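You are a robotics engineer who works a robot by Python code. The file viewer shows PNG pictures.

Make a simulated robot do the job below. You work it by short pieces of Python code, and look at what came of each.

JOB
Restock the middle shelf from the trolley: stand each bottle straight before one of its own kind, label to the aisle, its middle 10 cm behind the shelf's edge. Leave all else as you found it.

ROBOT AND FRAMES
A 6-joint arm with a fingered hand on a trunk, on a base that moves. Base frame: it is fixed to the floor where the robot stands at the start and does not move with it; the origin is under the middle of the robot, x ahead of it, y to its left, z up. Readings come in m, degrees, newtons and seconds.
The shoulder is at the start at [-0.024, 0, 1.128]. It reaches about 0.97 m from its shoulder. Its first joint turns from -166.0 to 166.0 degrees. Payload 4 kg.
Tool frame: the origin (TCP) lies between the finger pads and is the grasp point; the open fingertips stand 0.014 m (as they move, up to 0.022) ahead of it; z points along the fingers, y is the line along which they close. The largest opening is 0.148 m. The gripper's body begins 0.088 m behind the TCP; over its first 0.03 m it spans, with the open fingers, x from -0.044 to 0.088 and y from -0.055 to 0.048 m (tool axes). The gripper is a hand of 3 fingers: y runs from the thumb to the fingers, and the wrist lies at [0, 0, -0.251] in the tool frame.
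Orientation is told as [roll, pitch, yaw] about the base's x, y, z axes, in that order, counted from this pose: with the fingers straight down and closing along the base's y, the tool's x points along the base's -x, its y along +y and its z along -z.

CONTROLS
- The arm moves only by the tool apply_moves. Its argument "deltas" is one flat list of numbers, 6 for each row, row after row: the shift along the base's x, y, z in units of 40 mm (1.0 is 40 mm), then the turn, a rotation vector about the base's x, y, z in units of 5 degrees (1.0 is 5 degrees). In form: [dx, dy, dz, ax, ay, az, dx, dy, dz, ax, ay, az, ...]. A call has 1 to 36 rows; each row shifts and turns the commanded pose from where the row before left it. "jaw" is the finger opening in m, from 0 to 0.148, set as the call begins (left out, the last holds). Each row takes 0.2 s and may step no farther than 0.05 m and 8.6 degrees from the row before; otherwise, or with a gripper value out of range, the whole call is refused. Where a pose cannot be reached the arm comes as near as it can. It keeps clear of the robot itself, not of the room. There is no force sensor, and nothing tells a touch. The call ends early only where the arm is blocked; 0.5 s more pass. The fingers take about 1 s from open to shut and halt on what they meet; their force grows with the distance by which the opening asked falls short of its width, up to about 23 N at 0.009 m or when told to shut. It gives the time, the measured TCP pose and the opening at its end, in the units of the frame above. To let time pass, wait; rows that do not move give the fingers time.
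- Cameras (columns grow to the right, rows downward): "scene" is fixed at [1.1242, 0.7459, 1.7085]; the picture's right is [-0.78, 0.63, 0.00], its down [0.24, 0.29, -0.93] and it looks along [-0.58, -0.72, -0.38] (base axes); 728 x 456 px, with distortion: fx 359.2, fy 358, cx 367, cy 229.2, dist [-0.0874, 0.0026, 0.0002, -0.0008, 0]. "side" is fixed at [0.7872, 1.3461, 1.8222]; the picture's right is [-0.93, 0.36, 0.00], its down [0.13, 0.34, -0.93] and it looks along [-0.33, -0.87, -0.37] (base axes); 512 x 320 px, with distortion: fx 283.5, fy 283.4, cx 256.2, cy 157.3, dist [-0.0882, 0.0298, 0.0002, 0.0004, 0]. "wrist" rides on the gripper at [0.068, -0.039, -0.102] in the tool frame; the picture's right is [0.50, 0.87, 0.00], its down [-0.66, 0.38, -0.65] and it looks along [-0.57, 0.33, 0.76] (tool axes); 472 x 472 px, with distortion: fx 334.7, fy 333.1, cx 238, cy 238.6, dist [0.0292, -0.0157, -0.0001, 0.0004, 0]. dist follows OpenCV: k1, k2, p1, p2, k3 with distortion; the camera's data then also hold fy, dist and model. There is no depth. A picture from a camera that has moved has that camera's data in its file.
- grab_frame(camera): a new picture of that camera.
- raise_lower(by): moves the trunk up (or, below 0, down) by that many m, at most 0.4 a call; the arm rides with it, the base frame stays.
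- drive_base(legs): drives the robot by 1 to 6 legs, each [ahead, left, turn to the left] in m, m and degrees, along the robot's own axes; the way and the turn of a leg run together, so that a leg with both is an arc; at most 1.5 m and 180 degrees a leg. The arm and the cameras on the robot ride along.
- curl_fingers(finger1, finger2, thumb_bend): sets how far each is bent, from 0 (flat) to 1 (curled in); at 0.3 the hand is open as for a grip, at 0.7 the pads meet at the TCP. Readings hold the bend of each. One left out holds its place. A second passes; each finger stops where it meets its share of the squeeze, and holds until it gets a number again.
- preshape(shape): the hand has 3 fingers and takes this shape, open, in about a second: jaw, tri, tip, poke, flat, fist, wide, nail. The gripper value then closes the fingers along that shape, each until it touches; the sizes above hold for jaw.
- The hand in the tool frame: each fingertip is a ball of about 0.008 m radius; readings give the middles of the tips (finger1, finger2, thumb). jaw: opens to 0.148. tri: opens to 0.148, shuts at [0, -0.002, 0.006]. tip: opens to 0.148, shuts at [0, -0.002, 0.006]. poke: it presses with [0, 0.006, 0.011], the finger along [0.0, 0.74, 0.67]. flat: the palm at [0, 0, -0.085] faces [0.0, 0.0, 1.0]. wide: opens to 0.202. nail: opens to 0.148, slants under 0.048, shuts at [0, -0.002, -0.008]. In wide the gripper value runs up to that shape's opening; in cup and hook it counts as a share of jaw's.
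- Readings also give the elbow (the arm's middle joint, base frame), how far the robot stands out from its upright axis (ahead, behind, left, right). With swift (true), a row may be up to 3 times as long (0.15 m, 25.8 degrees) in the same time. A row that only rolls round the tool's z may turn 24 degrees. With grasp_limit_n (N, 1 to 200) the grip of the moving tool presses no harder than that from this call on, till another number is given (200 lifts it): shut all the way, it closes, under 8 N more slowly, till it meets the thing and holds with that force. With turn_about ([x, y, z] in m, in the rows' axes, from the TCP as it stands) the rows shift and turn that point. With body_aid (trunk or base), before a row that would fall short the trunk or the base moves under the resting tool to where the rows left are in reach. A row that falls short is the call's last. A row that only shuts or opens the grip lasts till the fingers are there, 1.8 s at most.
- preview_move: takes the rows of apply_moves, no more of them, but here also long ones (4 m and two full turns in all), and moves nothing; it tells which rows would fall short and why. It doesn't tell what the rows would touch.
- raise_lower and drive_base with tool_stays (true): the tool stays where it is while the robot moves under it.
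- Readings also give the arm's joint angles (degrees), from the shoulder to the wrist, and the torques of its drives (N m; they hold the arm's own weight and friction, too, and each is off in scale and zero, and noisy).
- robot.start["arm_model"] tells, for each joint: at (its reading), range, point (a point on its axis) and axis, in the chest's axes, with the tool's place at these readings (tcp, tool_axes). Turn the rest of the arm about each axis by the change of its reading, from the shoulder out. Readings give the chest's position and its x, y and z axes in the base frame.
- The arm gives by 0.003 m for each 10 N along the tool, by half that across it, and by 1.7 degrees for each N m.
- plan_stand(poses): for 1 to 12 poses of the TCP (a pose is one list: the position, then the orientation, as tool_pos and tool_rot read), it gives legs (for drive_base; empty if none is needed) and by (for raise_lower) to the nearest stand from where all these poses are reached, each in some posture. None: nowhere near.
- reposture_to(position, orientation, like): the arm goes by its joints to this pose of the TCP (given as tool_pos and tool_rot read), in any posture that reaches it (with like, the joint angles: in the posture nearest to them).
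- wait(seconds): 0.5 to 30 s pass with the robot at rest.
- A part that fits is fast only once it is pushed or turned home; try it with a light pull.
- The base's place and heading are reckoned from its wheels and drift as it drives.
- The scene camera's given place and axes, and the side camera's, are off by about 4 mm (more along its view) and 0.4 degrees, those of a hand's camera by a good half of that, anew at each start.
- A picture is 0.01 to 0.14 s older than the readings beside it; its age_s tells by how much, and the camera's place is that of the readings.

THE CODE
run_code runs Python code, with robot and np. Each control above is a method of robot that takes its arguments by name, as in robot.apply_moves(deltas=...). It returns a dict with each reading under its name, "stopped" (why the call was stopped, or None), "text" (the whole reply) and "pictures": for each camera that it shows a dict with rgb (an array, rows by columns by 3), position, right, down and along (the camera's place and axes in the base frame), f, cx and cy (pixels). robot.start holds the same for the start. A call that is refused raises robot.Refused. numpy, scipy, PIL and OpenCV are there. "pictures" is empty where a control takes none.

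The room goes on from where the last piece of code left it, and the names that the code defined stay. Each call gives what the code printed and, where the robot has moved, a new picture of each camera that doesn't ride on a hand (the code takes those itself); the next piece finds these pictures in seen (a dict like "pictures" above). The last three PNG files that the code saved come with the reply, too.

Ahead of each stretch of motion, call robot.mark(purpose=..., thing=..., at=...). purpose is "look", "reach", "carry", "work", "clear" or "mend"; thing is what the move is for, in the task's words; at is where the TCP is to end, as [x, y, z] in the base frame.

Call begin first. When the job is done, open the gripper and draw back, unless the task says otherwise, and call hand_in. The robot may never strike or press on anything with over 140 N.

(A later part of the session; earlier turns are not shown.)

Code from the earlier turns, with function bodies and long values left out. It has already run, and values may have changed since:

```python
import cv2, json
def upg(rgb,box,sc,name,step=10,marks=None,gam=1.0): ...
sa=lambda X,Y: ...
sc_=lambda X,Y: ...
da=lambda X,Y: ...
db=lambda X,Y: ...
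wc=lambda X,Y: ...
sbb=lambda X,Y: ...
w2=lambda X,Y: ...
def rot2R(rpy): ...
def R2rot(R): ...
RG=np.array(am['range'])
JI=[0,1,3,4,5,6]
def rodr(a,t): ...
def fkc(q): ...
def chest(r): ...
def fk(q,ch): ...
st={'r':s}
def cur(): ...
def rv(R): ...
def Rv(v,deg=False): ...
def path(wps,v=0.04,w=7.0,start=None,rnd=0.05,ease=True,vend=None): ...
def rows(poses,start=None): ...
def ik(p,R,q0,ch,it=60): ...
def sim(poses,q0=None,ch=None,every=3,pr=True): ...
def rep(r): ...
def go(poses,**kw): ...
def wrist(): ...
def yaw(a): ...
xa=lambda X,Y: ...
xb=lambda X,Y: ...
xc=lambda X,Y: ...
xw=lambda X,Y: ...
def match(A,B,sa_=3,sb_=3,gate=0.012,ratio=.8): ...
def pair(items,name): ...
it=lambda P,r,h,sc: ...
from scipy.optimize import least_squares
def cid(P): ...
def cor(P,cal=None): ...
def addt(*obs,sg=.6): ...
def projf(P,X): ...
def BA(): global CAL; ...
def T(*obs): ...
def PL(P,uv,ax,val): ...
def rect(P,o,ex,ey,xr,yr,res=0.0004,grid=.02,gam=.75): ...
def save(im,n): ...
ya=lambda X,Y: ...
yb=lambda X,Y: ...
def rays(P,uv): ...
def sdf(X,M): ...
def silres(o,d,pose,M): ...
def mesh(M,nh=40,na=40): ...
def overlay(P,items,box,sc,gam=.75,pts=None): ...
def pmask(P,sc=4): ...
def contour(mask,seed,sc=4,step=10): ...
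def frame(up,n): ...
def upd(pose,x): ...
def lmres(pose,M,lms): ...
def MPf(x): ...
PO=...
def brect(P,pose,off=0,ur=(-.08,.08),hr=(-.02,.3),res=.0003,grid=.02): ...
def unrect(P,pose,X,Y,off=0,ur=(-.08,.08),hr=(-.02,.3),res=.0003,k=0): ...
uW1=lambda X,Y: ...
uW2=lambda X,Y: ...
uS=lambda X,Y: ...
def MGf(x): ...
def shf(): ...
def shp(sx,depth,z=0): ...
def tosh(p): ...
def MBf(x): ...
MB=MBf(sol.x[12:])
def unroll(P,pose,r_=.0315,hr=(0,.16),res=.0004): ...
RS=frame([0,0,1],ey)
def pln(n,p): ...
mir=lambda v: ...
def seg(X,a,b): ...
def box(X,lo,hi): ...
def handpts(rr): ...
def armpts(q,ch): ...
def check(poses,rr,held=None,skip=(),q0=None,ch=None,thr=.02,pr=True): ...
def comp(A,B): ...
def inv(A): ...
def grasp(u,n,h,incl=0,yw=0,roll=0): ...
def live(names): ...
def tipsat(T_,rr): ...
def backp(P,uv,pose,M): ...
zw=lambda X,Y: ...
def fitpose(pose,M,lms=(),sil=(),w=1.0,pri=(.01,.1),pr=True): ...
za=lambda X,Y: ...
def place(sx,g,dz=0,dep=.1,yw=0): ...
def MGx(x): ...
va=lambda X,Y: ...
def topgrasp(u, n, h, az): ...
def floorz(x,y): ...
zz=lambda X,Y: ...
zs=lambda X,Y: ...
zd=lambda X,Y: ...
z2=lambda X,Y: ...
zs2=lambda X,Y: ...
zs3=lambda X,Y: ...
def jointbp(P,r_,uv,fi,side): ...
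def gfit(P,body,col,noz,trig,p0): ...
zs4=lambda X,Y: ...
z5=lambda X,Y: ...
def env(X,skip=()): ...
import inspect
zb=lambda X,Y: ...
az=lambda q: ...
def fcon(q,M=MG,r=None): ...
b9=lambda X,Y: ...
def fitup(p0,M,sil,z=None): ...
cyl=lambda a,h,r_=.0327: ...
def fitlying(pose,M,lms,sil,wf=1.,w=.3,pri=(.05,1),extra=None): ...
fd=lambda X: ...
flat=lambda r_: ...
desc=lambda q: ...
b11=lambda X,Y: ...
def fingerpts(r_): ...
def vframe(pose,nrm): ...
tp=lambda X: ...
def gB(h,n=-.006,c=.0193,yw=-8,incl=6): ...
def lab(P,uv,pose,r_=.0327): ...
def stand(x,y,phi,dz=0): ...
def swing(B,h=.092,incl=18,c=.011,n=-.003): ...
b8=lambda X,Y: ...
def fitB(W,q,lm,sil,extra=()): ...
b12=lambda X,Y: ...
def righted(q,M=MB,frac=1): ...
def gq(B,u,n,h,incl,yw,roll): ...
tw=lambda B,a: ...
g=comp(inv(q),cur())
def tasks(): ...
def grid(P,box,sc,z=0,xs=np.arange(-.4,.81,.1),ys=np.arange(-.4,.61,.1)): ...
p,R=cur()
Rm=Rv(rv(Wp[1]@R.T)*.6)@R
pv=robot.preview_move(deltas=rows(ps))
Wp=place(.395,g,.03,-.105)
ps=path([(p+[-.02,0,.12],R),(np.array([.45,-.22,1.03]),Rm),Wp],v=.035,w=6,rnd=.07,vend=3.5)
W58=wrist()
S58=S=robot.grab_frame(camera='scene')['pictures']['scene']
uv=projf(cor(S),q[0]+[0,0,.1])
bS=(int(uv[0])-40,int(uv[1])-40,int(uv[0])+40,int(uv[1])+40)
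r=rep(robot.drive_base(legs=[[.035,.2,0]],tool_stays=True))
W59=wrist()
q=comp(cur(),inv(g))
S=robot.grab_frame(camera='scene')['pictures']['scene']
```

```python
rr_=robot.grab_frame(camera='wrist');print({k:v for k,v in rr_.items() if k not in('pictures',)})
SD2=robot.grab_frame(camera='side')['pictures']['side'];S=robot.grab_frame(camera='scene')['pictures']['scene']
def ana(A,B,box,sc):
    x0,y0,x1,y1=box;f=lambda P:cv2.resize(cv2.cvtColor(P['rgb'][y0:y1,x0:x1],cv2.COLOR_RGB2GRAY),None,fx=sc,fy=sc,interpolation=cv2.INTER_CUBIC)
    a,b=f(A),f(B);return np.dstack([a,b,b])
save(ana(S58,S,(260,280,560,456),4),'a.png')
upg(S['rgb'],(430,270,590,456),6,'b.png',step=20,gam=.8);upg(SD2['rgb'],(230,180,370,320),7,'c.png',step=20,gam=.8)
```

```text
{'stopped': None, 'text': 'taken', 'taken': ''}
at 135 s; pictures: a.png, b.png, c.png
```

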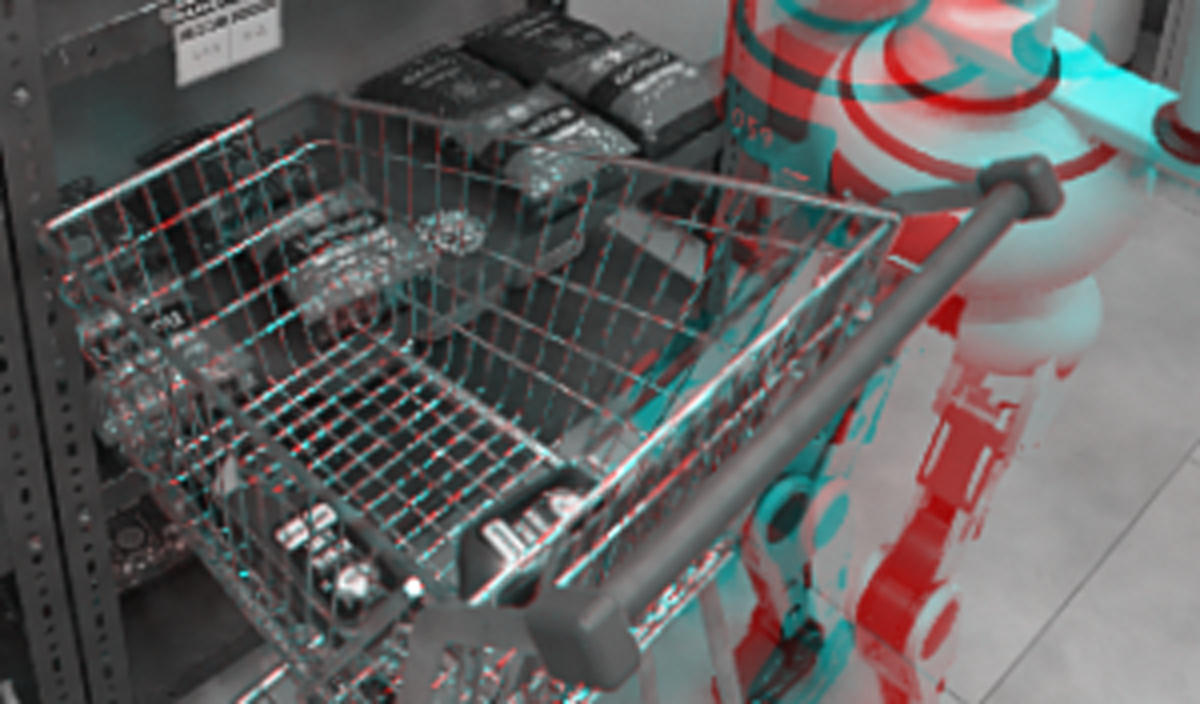

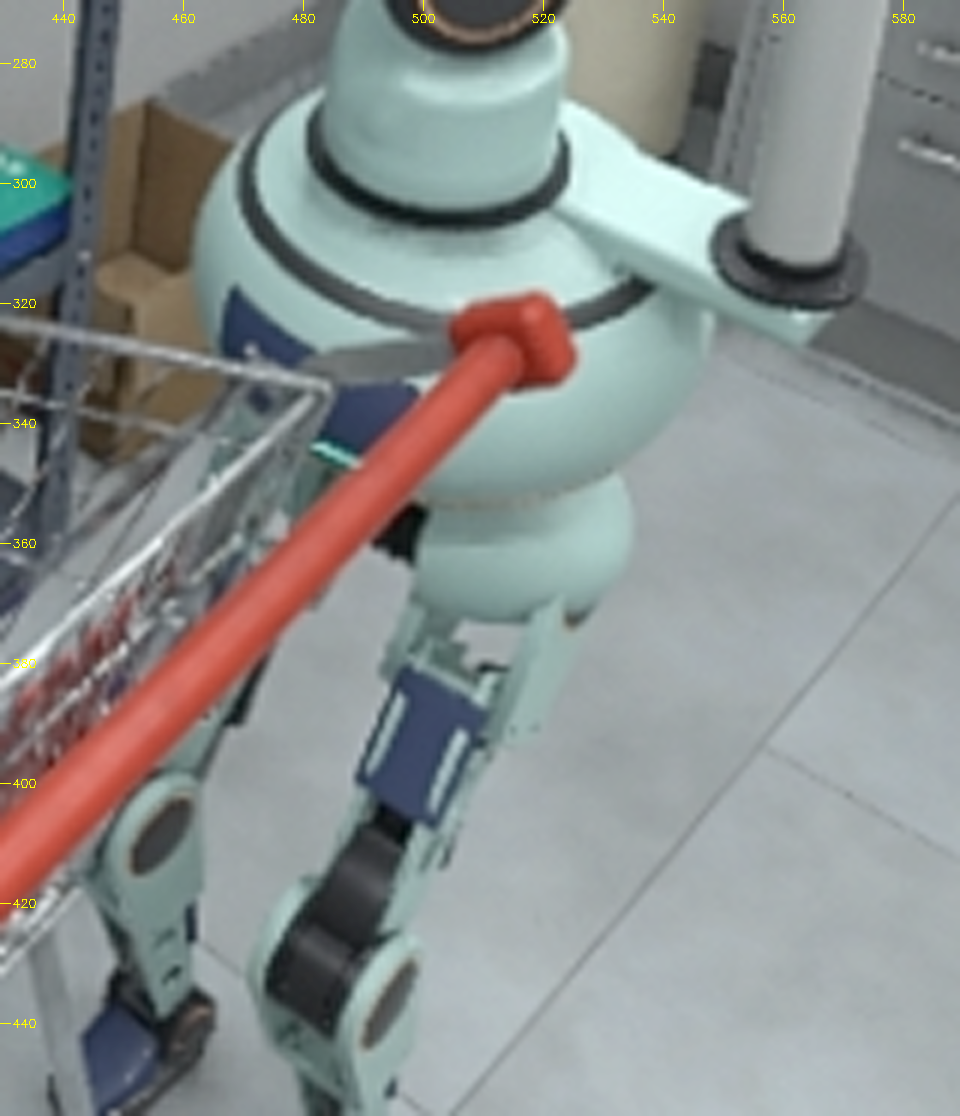

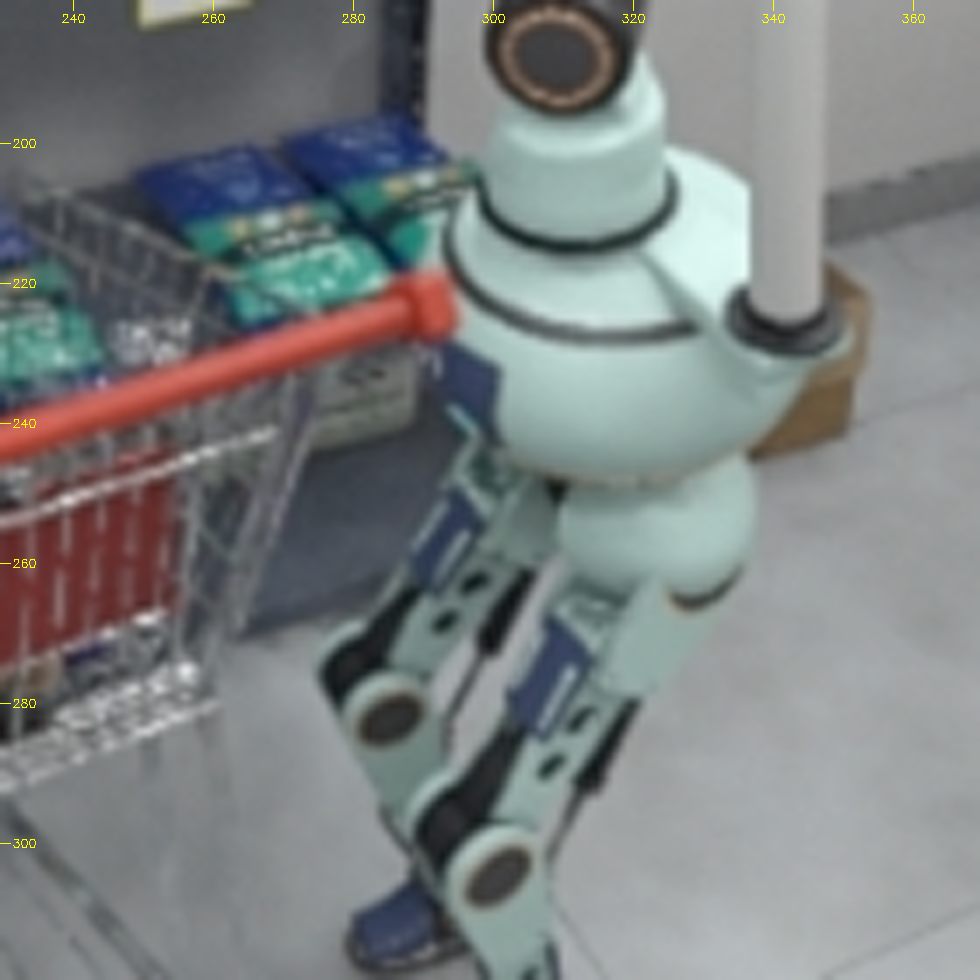

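```python
print(RG,JI);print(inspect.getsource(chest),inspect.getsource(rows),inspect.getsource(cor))
Wn=wrist();print(Wn['position'],W59['position'],W58['position'],Wn.get('age_s'),cur()[0]+cur()[1]@[.068,-.039,-.102])
pp=place(.235,g,.015,-.05)
ps=path([pp,place(.235,g,.008,.1),place(.235,g,0,.1)],v=.03,rnd=.03);qs=sim(ps,every=2)
print(robot.preview_move(deltas=rows(ps))['text'])
```

```text
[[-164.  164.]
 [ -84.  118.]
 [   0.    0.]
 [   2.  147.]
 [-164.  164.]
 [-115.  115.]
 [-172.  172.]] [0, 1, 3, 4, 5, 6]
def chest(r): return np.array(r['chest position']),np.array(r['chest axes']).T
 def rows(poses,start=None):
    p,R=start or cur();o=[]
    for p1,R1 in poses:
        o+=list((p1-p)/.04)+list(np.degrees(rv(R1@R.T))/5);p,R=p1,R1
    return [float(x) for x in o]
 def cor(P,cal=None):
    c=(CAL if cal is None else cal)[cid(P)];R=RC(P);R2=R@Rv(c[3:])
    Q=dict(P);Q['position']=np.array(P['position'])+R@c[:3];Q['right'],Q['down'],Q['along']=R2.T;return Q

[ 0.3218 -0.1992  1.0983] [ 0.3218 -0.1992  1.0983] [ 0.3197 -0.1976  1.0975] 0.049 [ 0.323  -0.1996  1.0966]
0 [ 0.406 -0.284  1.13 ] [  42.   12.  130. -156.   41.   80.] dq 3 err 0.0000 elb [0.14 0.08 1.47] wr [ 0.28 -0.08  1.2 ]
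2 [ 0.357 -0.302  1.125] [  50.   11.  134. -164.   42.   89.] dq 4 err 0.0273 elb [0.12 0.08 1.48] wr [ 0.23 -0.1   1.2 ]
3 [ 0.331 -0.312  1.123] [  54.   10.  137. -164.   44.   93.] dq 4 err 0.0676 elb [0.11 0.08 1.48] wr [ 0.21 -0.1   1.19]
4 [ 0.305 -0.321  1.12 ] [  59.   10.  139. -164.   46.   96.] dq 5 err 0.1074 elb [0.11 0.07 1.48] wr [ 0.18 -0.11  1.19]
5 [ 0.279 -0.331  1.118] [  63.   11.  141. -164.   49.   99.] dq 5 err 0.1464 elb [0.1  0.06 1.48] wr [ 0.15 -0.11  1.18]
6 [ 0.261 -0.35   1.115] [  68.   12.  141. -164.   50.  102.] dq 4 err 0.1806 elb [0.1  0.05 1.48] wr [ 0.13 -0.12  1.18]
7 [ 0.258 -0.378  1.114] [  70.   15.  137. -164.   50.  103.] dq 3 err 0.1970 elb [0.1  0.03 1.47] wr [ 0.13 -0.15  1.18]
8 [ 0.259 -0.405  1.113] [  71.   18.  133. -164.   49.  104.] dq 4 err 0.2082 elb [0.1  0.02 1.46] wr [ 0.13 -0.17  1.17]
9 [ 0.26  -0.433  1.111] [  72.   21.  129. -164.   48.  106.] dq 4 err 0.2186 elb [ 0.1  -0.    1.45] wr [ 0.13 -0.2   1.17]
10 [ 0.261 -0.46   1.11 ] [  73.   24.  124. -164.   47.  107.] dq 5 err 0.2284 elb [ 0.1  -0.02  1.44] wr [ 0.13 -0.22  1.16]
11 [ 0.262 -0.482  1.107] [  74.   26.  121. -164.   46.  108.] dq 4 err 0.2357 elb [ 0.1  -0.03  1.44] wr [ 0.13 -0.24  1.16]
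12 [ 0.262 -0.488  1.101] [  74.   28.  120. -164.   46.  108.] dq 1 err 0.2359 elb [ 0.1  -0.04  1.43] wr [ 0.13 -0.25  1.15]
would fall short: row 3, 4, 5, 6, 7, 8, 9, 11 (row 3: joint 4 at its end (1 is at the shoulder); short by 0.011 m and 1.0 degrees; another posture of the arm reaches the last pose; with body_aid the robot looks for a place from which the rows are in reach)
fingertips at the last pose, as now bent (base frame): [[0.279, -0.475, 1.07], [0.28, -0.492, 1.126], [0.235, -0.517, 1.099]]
at 135 s; pictures: scene, side
```

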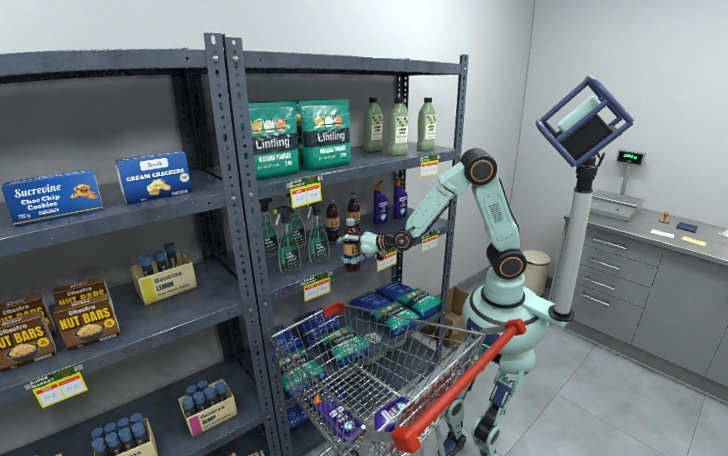

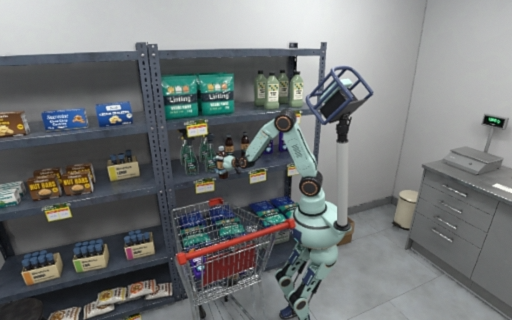

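```python
from scipy.interpolate import PchipInterpolator as PCH
def qfit(wr,j5,j6,j7,ch,q0):
    """joint angles with the wrist centre at wr and the given wrist joints"""
    def mk(x):q=np.array(q0,float);q[[0,1,3]]=x;q[4:]=j5,j6,j7;return q
    so=least_squares(lambda x:fk(mk(x),ch)[2][4]-wr,np.array(q0)[[0,1,3]]);return mk(so.x)
def wristof(P):return P[0]-P[1][:,2]*.251
def jpath(ts,wrs,j5,j6,j7,ch,q0,n=200):
    f=[PCH(ts,np.array(a,float)) for a in(wrs,j5,j6,j7)];Q=[];q=q0
    for t in np.linspace(ts[0],ts[-1],n):q=qfit(f[0](t),f[1](t),f[2](t),f[3](t),ch,q);Q.append(q)
    return np.array(Q)
def resample(Q,ch,v=.035,w=7,wj=13,P0=None,P1=None,e0=2.2,e1=2.5):
    F=[fk(q,ch)[:2] for q in Q];n=len(F)
    for P,wt in((P0,np.linspace(1,0,n)),(P1,np.linspace(0,1,n))):
        if P is not None:
            k=0 if P is P0 else -1;dp=P[0]-F[k][0];dr=rv(P[1]@F[k][1].T);F=[(p+dp*a,Rv(dr*a)@R) for (p,R),a in zip(F,wt)]
    ds=np.array([max(np.linalg.norm(F[i+1][0]-F[i][0])/v,np.degrees(np.linalg.norm(rv(F[i+1][1]@F[i][1].T)))/w,np.abs(Q[i+1]-Q[i]).max()/wj) for i in range(n-1)])
    S_=np.r_[0,np.cumsum(ds)];m=int(np.ceil(S_[-1]))
    while True:
        sp=np.minimum(1,np.minimum((np.arange(m)+1)/e0,(m-np.arange(m))/e1))
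        if sp.sum()>=S_[-1]:break
        m+=1
    idx=np.interp(np.cumsum(sp)/sp.sum()*S_[-1],S_,np.arange(n));out=[];qo=[]
    for x in idx:
        i=min(int(x),n-2);a=x-i;out.append((F[i][0]*(1-a)+F[i+1][0]*a,Rv(rv(F[i+1][1]@F[i][1].T)*a)@F[i][1]));qo.append(Q[i]*(1-a)+Q[i+1]*a)
    return out,np.array(qo)
ch=chest(st['r']);qa,_=ik(*cur(),np.array(st['r']['joint angles']),ch)
pp=place(.235,g,.015,-.05);qb,e=ik(*pp,np.array([65,12,0,135,-10,-45,-80.]),ch);print(qa.round(0),qb.round(0),e,wristof(cur()),wristof(pp),fk(qa,ch)[2][4])
wa,wb=fk(qa,ch)[2][4],fk(qb,ch)[2][4]
sm=qa[4]+qa[6];sb=qb[4]+qb[6];print(sm,sb)
ts=[0,.3,.52,.68,.78,1];bump=np.array([0,.075,.115,.115,.095,0]);fr=np.array([0,.25,.5,.7,.8,1])
wrs=wa+(wb-wa)*fr[:,None]+bump[:,None]*np.array([0,-.15,1])
j5=np.array([qa[4],-125,-65,qb[4]-6,qb[4],qb[4]]);j6=[qa[5],17,10,7,-4,qb[5]];j7=np.r_[qa[6],(sm+(sb-sm)*fr[1:-1])-j5[1:-1],qb[6]]
Q=jpath(ts,wrs,j5,j6,j7,ch,qa);ps,qo=resample(Q,ch,P0=cur(),P1=pp)
for x,q_ in zip(ps,qo):B=comp(x,inv(g));print(x[0].round(3),q_[JI].round(0),'up',B[1][:,2].round(2),tosh(B[0]).round(3))
check(ps,[.038,.031,.038],held=('B1',inv(g)),thr=.05)
full=ps+path([place(.235,g,.008,.1),place(.235,g,0,.1)],start=pp,v=.03,rnd=.01);print(len(full))
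print(robot.preview_move(deltas=rows(full))['text'])
```

```text
[  40.   12.    0.  129. -153.   40.   78.] [ 68.  12.   0. 139. -14. -48. -77.] 4.165932057504133e-06 [ 0.2955 -0.0735  1.2046] [ 0.1335 -0.1329  1.1896] [ 0.2956 -0.0738  1.2046]
-74.73496991668473 -91.13670459522497
[ 0.408 -0.282  1.132] [  42.   10.  129. -152.   35.   77.] up [ 0.03 -0.04  1.  ] [ 0.386 -0.106  0.033]
[ 0.38  -0.288  1.135] [  44.    7.  128. -145.   27.   68.] up [ 0.09 -0.12  0.99] [ 0.353 -0.108  0.04 ]
[ 0.351 -0.294  1.139] [  47.    4.  128. -134.   20.   56.] up [ 0.15 -0.18  0.97] [ 0.32  -0.11   0.047]
[ 0.328 -0.299  1.144] [  49.    2.  127. -122.   16.   43.] up [ 0.18 -0.21  0.96] [ 0.295 -0.109  0.056]
[ 0.31  -0.303  1.149] [  51.    1.  127. -111.   14.   31.] up [ 0.2  -0.24  0.95] [ 0.276 -0.109  0.063]
[ 0.296 -0.305  1.152] [ 53.   0. 126. -99.  13.  18.] up [ 0.21 -0.27  0.94] [ 0.261 -0.11   0.067]
[ 0.284 -0.305  1.153] [ 54.  -1. 126. -87.  12.   5.] up [ 0.22 -0.29  0.93] [ 0.249 -0.112  0.07 ]
[ 0.274 -0.305  1.152] [ 56.  -1. 126. -75.  11.  -7.] up [ 0.23 -0.32  0.92] [ 0.239 -0.115  0.071]
[ 0.265 -0.303  1.147] [ 57.  -1. 126. -63.  10. -20.] up [ 0.24 -0.35  0.91] [ 0.229 -0.119  0.068]
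[ 0.256 -0.301  1.142] [ 59.  -1. 126. -51.   9. -33.] up [ 0.25 -0.37  0.89] [ 0.22  -0.123  0.064]
[ 0.249 -0.3    1.136] [ 60.  -2. 127. -39.   9. -45.] up [ 0.25 -0.39  0.88] [ 0.212 -0.127  0.061]
[ 0.241 -0.299  1.132] [ 61.  -2. 127. -27.   8. -58.] up [ 0.25 -0.41  0.88] [ 0.205 -0.129  0.058]
[ 0.233 -0.306  1.13 ] [ 64.  -1. 129. -16.   4. -71.] up [ 0.24 -0.39  0.89] [ 0.196 -0.12   0.053]
[ 0.236 -0.32   1.127] [ 66.   1. 131. -14.  -8. -75.] up [ 0.2  -0.29  0.94] [ 0.201 -0.097  0.043]
[ 0.242 -0.33   1.123] [ 67.   3. 134. -14. -20. -76.] up [ 0.16 -0.19  0.97] [ 0.209 -0.078  0.033]
[ 0.249 -0.336  1.119] [ 67.   7. 136. -14. -33. -77.] up [ 0.09 -0.1   0.99] [ 0.22  -0.063  0.024]
[ 0.255 -0.338  1.117] [ 68.  10. 138. -14. -43. -77.] up [ 0.03 -0.03  1.  ] [ 0.23  -0.054  0.018]
[ 0.257 -0.339  1.116] [ 68.  12. 139. -14. -48. -77.] up [-0. -0.  1.] [ 0.235 -0.05   0.015]
18 rows; ik err 0.0000 max dq [ 3.  3.  3. 12. 12. 13.] end q [ 68.  12. 139. -14. -48. -77.] min [  42.   -2.  126. -152.  -48.  -77.] max [ 68.  12. 139. -14.  35.  77.]
  held-shelf 27mm@17
25
every row is in reach
fingertips at the last pose, as now bent (base frame): [[0.279, -0.476, 1.07], [0.28, -0.492, 1.126], [0.235, -0.517, 1.099]]
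at 135 s; pictures: scene, side
```

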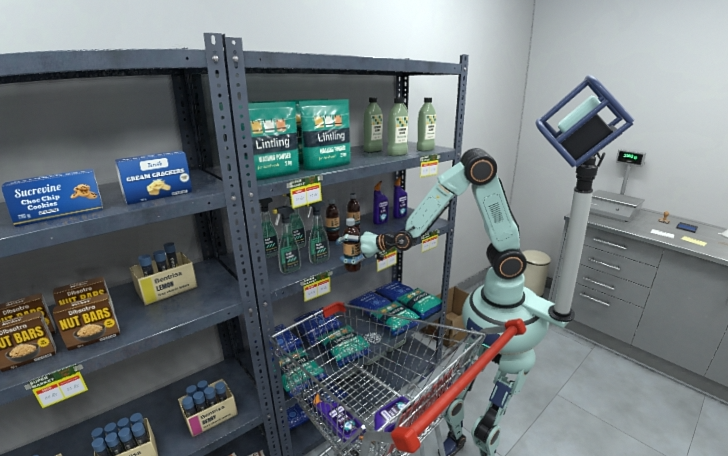

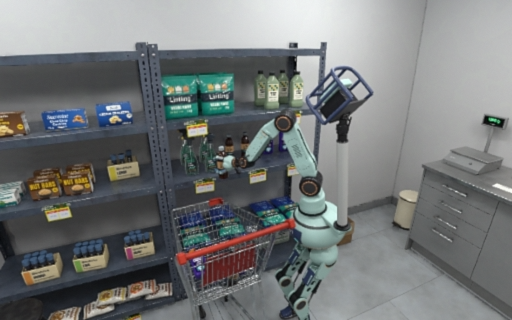

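```python
robot.mark(purpose='carry',thing='brown bottle',at=place(.235,g)[0].round(3).tolist())
r=go(ps);print(r['joint torques'],r['fingertips'])
W60=wrist();q=comp(cur(),inv(g))
S=robot.grab_frame(camera='scene')['pictures']['scene'];SD=robot.grab_frame(camera='side')['pictures']['side']
save(overlay(W60,[(q,MB)]+live(['G2','g2','b1']),(0,0,472,472),2.5,gam=.7),'a.png')
def around(P,X,w,h):uv=projf(cor(P),X);return (int(uv[0])-w,int(uv[1])-h,int(uv[0])+w,int(uv[1])+h)
bS=around(S,q[0]+[0,0,.1],40,40);bD=around(SD,q[0]+[0,0,.1],28,28);print(bS,bD)
save(overlay(S,[(q,MB)]+live(['b1','b2']),bS,11),'b.png');save(overlay(SD,[(q,MB)]+live(['b1']),bD,14),'c.png')
```

```text
{'stopped': None, 'clock': 139.2, 'tool_pos': [0.257, -0.3369, 1.1174], 'tool_rot': [-3.2, -72.9, -55.8], 'finger_gap': 0.0512, 'bend': [0.54, 0.58, 0.61], 'joint angles': [67.9, 11.2, 0.0, 138.9, -13.7, -47.4, -77.4]}
err [0.     0.0017 0.0017] [-0.14  0.13 -0.08]
[1.73, -13.95, -0.33, -7.02, 0.24, -1.94, 0.03] [[0.0311, 0.0201, 0.0078], [-0.0272, 0.0135, 0.0046], [-0.0008, -0.0378, 0.0121]]
(332, 193, 412, 273) (214, 129, 270, 185)
at 139 s; pictures: scene, side, a.png, b.png, c.png
```

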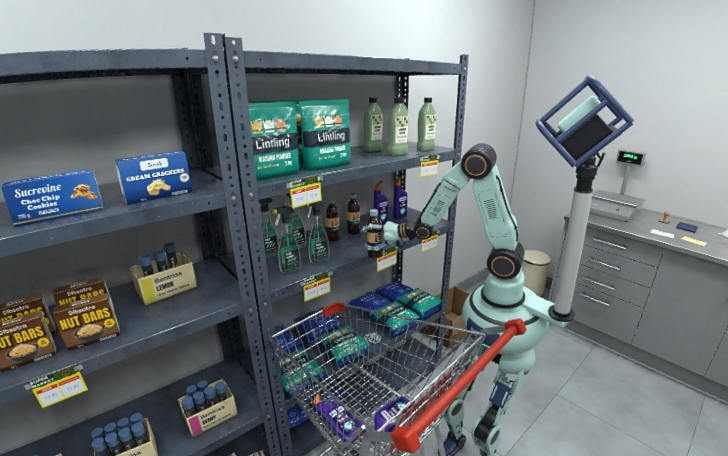

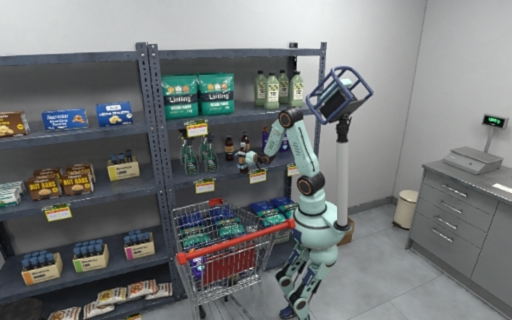

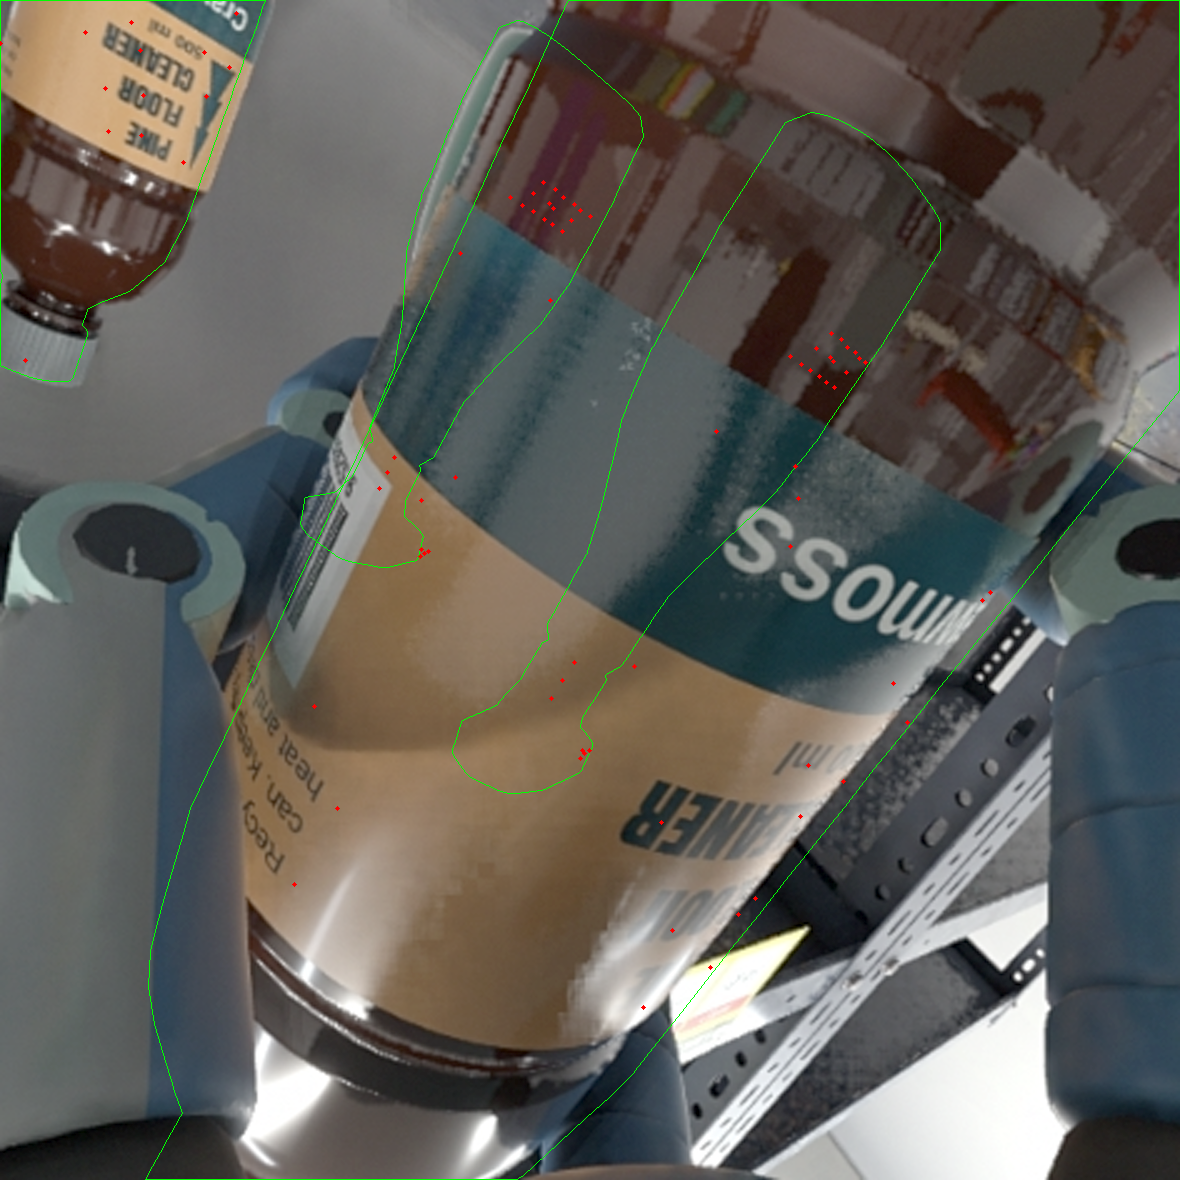

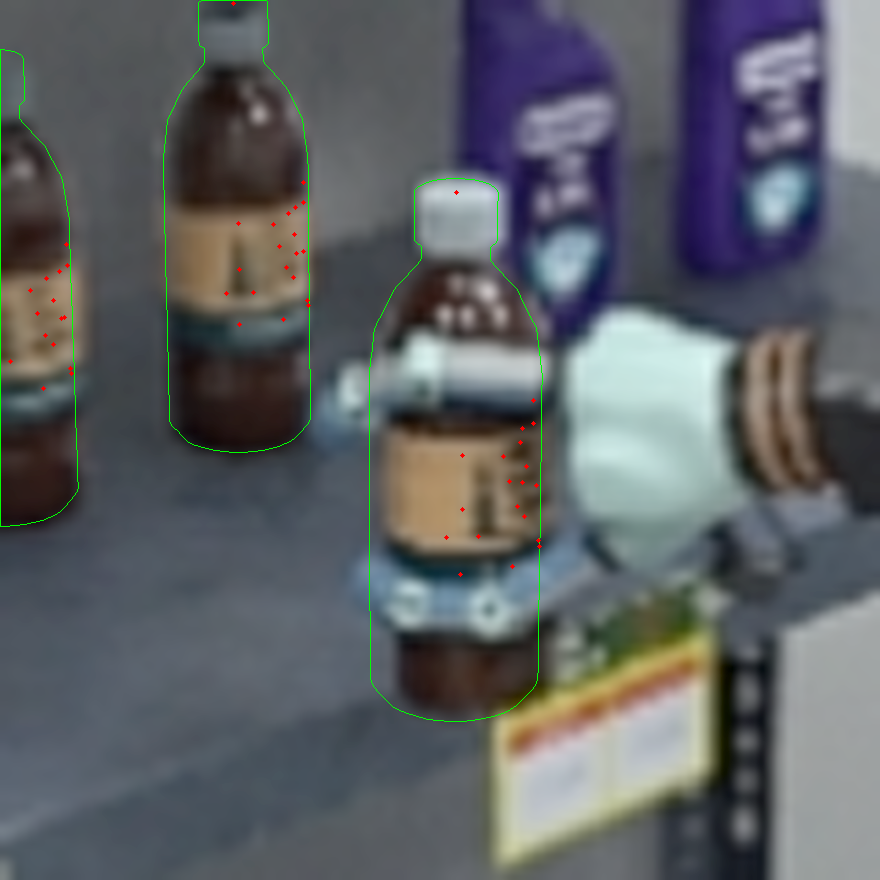

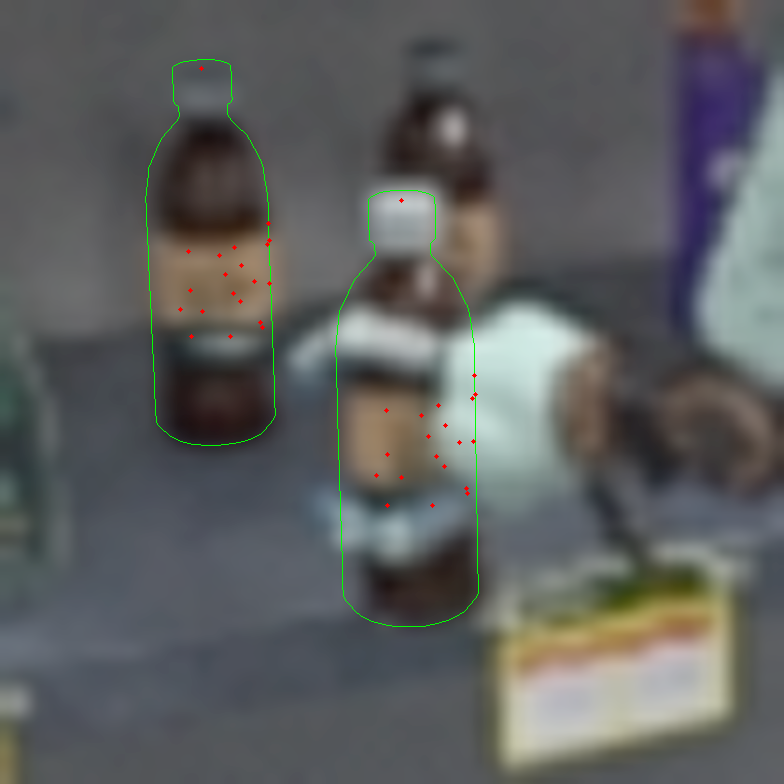

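```python
RCAM=np.c_[[.5,.866,0],[-.658,.38,-.65],[-.563,.325,.76]]
def toolof(P):
    R=cur()[1];return np.array(P['position'])-R@[.068,-.039,-.102],R
print([ (toolof(W60)[0]-cur()[0]).round(4)])
def setpath(s,g,dz=-.0025,dep=.1):return path([place(s,g,.008,dep-.012),place(s,g,.005,dep),place(s,g,dz,dep)],v=.025,rnd=.008,vend=6)
ps=setpath(.238,g);qs,bb=check(ps,[.038,.031,.038],held=('B1',inv(g)),thr=.03)
print(np.array([tosh(comp(x,inv(g))[0]) for x in ps]).round(3))
r=go(ps);print(r['joint torques'],r['fingertips'])
W61=wrist();q=comp(cur(),inv(g));print(tosh(q[0]))
S=robot.grab_frame(camera='scene')['pictures']['scene'];SD=robot.grab_frame(camera='side')['pictures']['side']
save(overlay(W61,[(q,MB)]+live(['G2','g2','b1']),(0,0,472,472),2,gam=.7),'a.png')
bS=around(S,q[0]+[0,0,.1],40,40);bD=around(SD,q[0]+[0,0,.1],28,28)
save(overlay(S,[(q,MB)]+live(['b1','b2']),bS,11),'b.png');save(overlay(SD,[(q,MB)]+live(['b1']),bD,14),'c.png')
```

```text
[array([-0.0022, -0.0015,  0.0006])]
10 rows; ik err 0.0000 max dq [1. 3. 4. 2. 1. 2.] end q [ 74.  29. 112. -25. -40. -68.] min [ 68.  12. 112. -25. -47. -77.] max [ 74.  29. 137. -14. -40. -68.]
  held-shelf -2mm@9
[[ 0.235 -0.041  0.016]
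 [ 0.236 -0.02   0.015]
 [ 0.236  0.003  0.013]
 [ 0.237  0.026  0.012]
 [ 0.237  0.049  0.01 ]
 [ 0.238  0.068  0.009]
 [ 0.238  0.083  0.008]
 [ 0.238  0.094  0.006]
 [ 0.238  0.1    0.001]
 [ 0.238  0.1   -0.002]]
{'stopped': None, 'clock': 141.6, 'tool_pos': [0.2642, -0.4898, 1.0997], 'tool_rot': [-2.8, -72.9, -56.2], 'finger_gap': 0.0512, 'bend': [0.54, 0.58, 0.61], 'joint angles': [73.9, 29.3, 0.0, 112.1, -25.1, -40.5, -68.5]}
err [-0.001  -0.0014  0.0015] [-0.07  0.03 -0.1 ]
[1.81, -20.49, -0.47, -7.56, 0.42, -1.63, 0.02] [[0.0311, 0.0201, 0.0078], [-0.0272, 0.0135, 0.0046], [-0.0008, -0.0378, 0.0121]]
[ 0.2369  0.1015 -0.001 ]
at 142 s; pictures: scene, side, a.png, b.png, c.png
```

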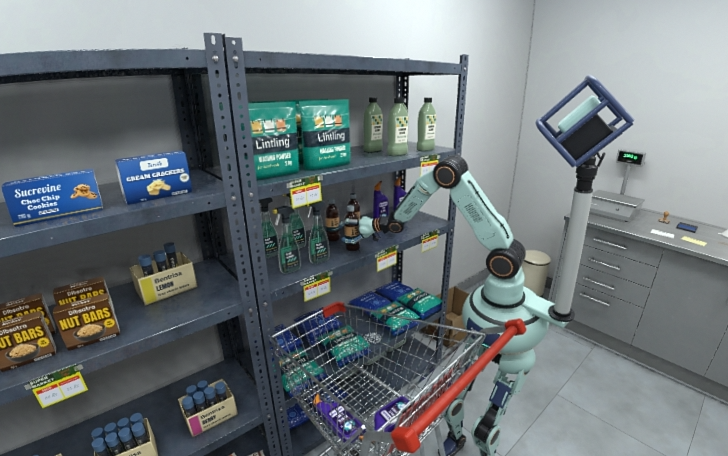

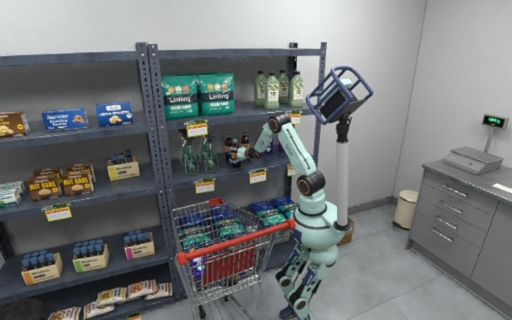

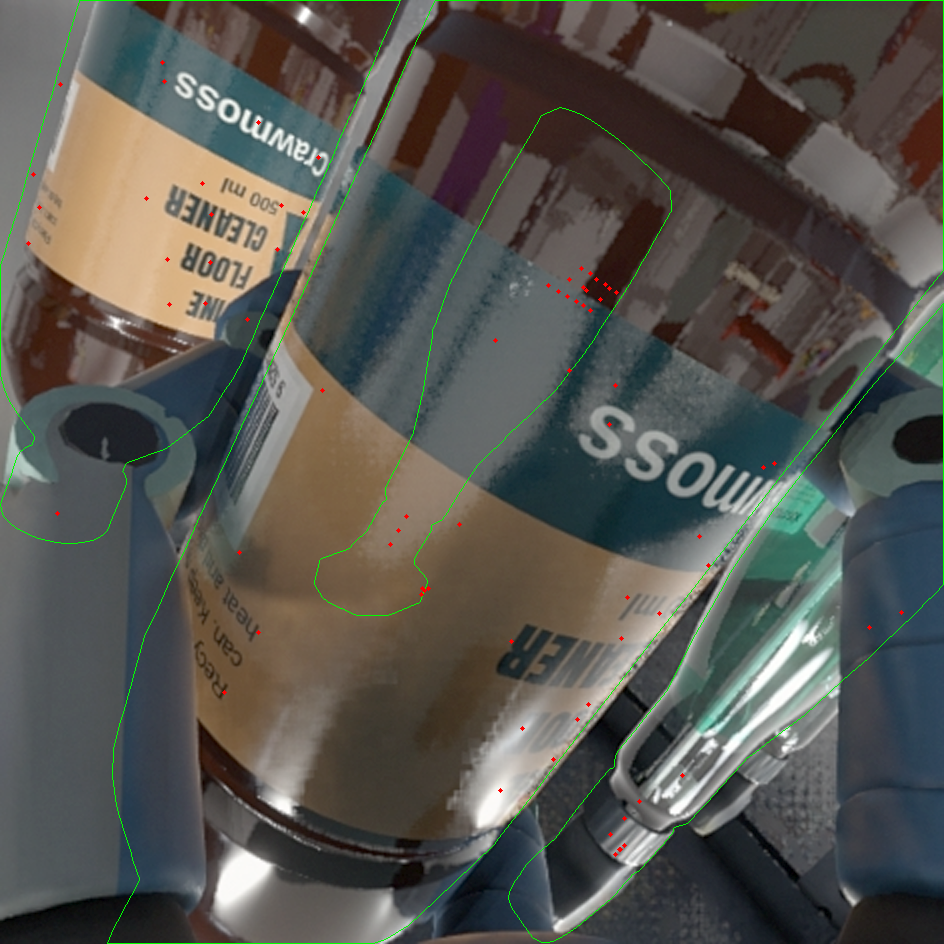

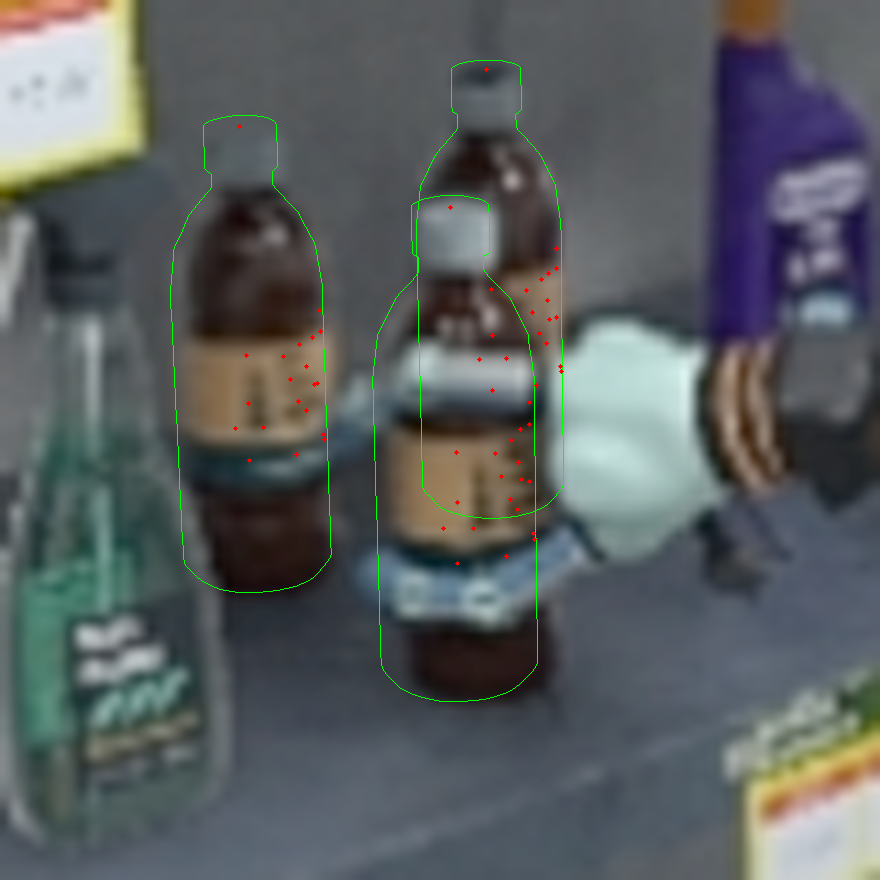

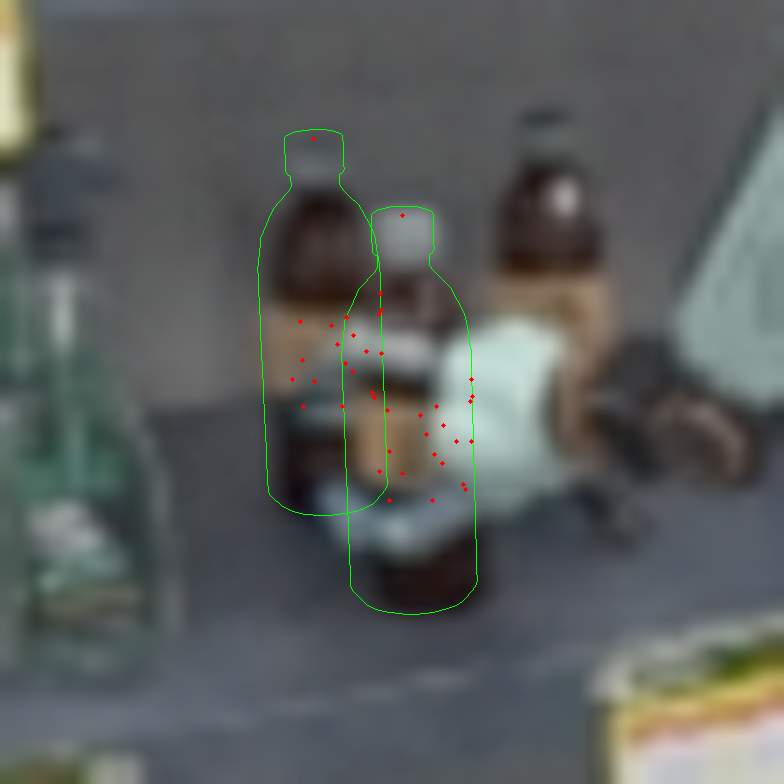

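```python
p,R=cur();r=go([(p+[0,0,-.002],R),(p+[0,0,-.0035],R)]);print(r['joint torques'],r['fingertips'])
```

```text
{'stopped': None, 'clock': 142.2, 'tool_pos': [0.2645, -0.4895, 1.0993], 'tool_rot': [-3.5, -72.9, -55.4], 'finger_gap': 0.051, 'bend': [0.54, 0.58, 0.61], 'joint angles': [73.8, 29.4, 0.0, 112.1, -25.0, -40.5, -68.8]}
err [0.0003 0.0003 0.0031] [-0.12  0.17  0.13]
[1.92, -15.08, -0.49, -5.04, -0.07, -0.32, 0.07] [[0.0301, 0.0203, 0.0093], [-0.0272, 0.0135, 0.0046], [-0.0008, -0.0378, 0.0121]]
at 142 s; pictures: scene, side
```

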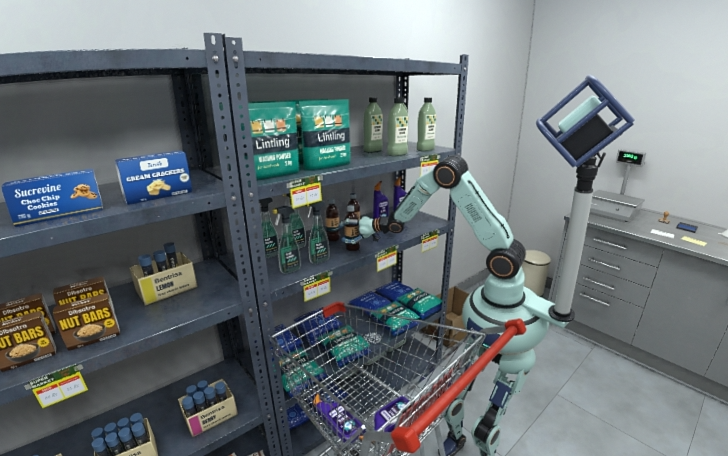

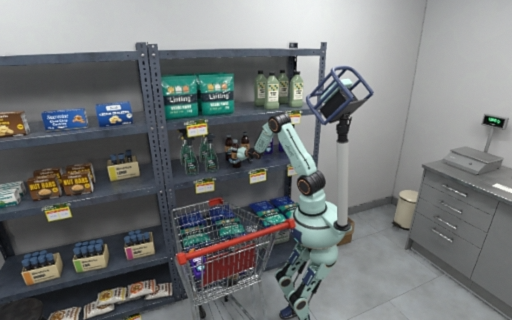

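```python
PO['B1']=(shp(.237,.101,0),RS)
p,R=cur();z=R[:,2];p=p+[0,0,.003]
ps=[(p-[0,0,.002],R),(p,R),(p-z*.002,R)];ps+=path([(p-z*.105,R)],start=ps[-1],v=.025,vend=1.5)
qs,bb=check(ps[2:],.082,thr=.03)
robot.mark(purpose='clear',thing='brown bottle',at=ps[-1][0].round(3).tolist())
r=go(ps,jaw=.148)
W62=wrist();S=robot.grab_frame(camera='scene')['pictures']['scene']
save(overlay(W62,live(['B1','G2','b1']),(0,0,472,472),2.5,gam=.7),'a.png');save(overlay(S,live(['B1','b1','b2']),bS,11),'b.png')
```

```text
7 rows; ik err 0.0001 max dq [1. 3. 4. 1. 1. 0.] end q [ 79.  15. 130. -30. -45. -68.] min [ 74.  15. 112. -30. -45. -68.] max [ 79.  29. 130. -25. -40. -68.]
  f1-B1 7mm@0; f0-B1 9mm@0; f2-B1 13mm@0; f0-shelf 14mm@0; palm-B1 17mm@0
{'stopped': None, 'clock': 144.4, 'tool_pos': [0.2129, -0.4028, 1.1293], 'tool_rot': [-1.9, -72.8, -57.0], 'finger_gap': 0.1475, 'bend': [0.3, 0.3, 0.3], 'joint angles': [78.5, 15.9, 0.0, 129.9, -29.4, -45.5, -67.5]}
err [ 0.      0.0006 -0.0038] [ 0.35 -0.34 -0.07]
at 144 s; pictures: scene, side, a.png, b.png
```

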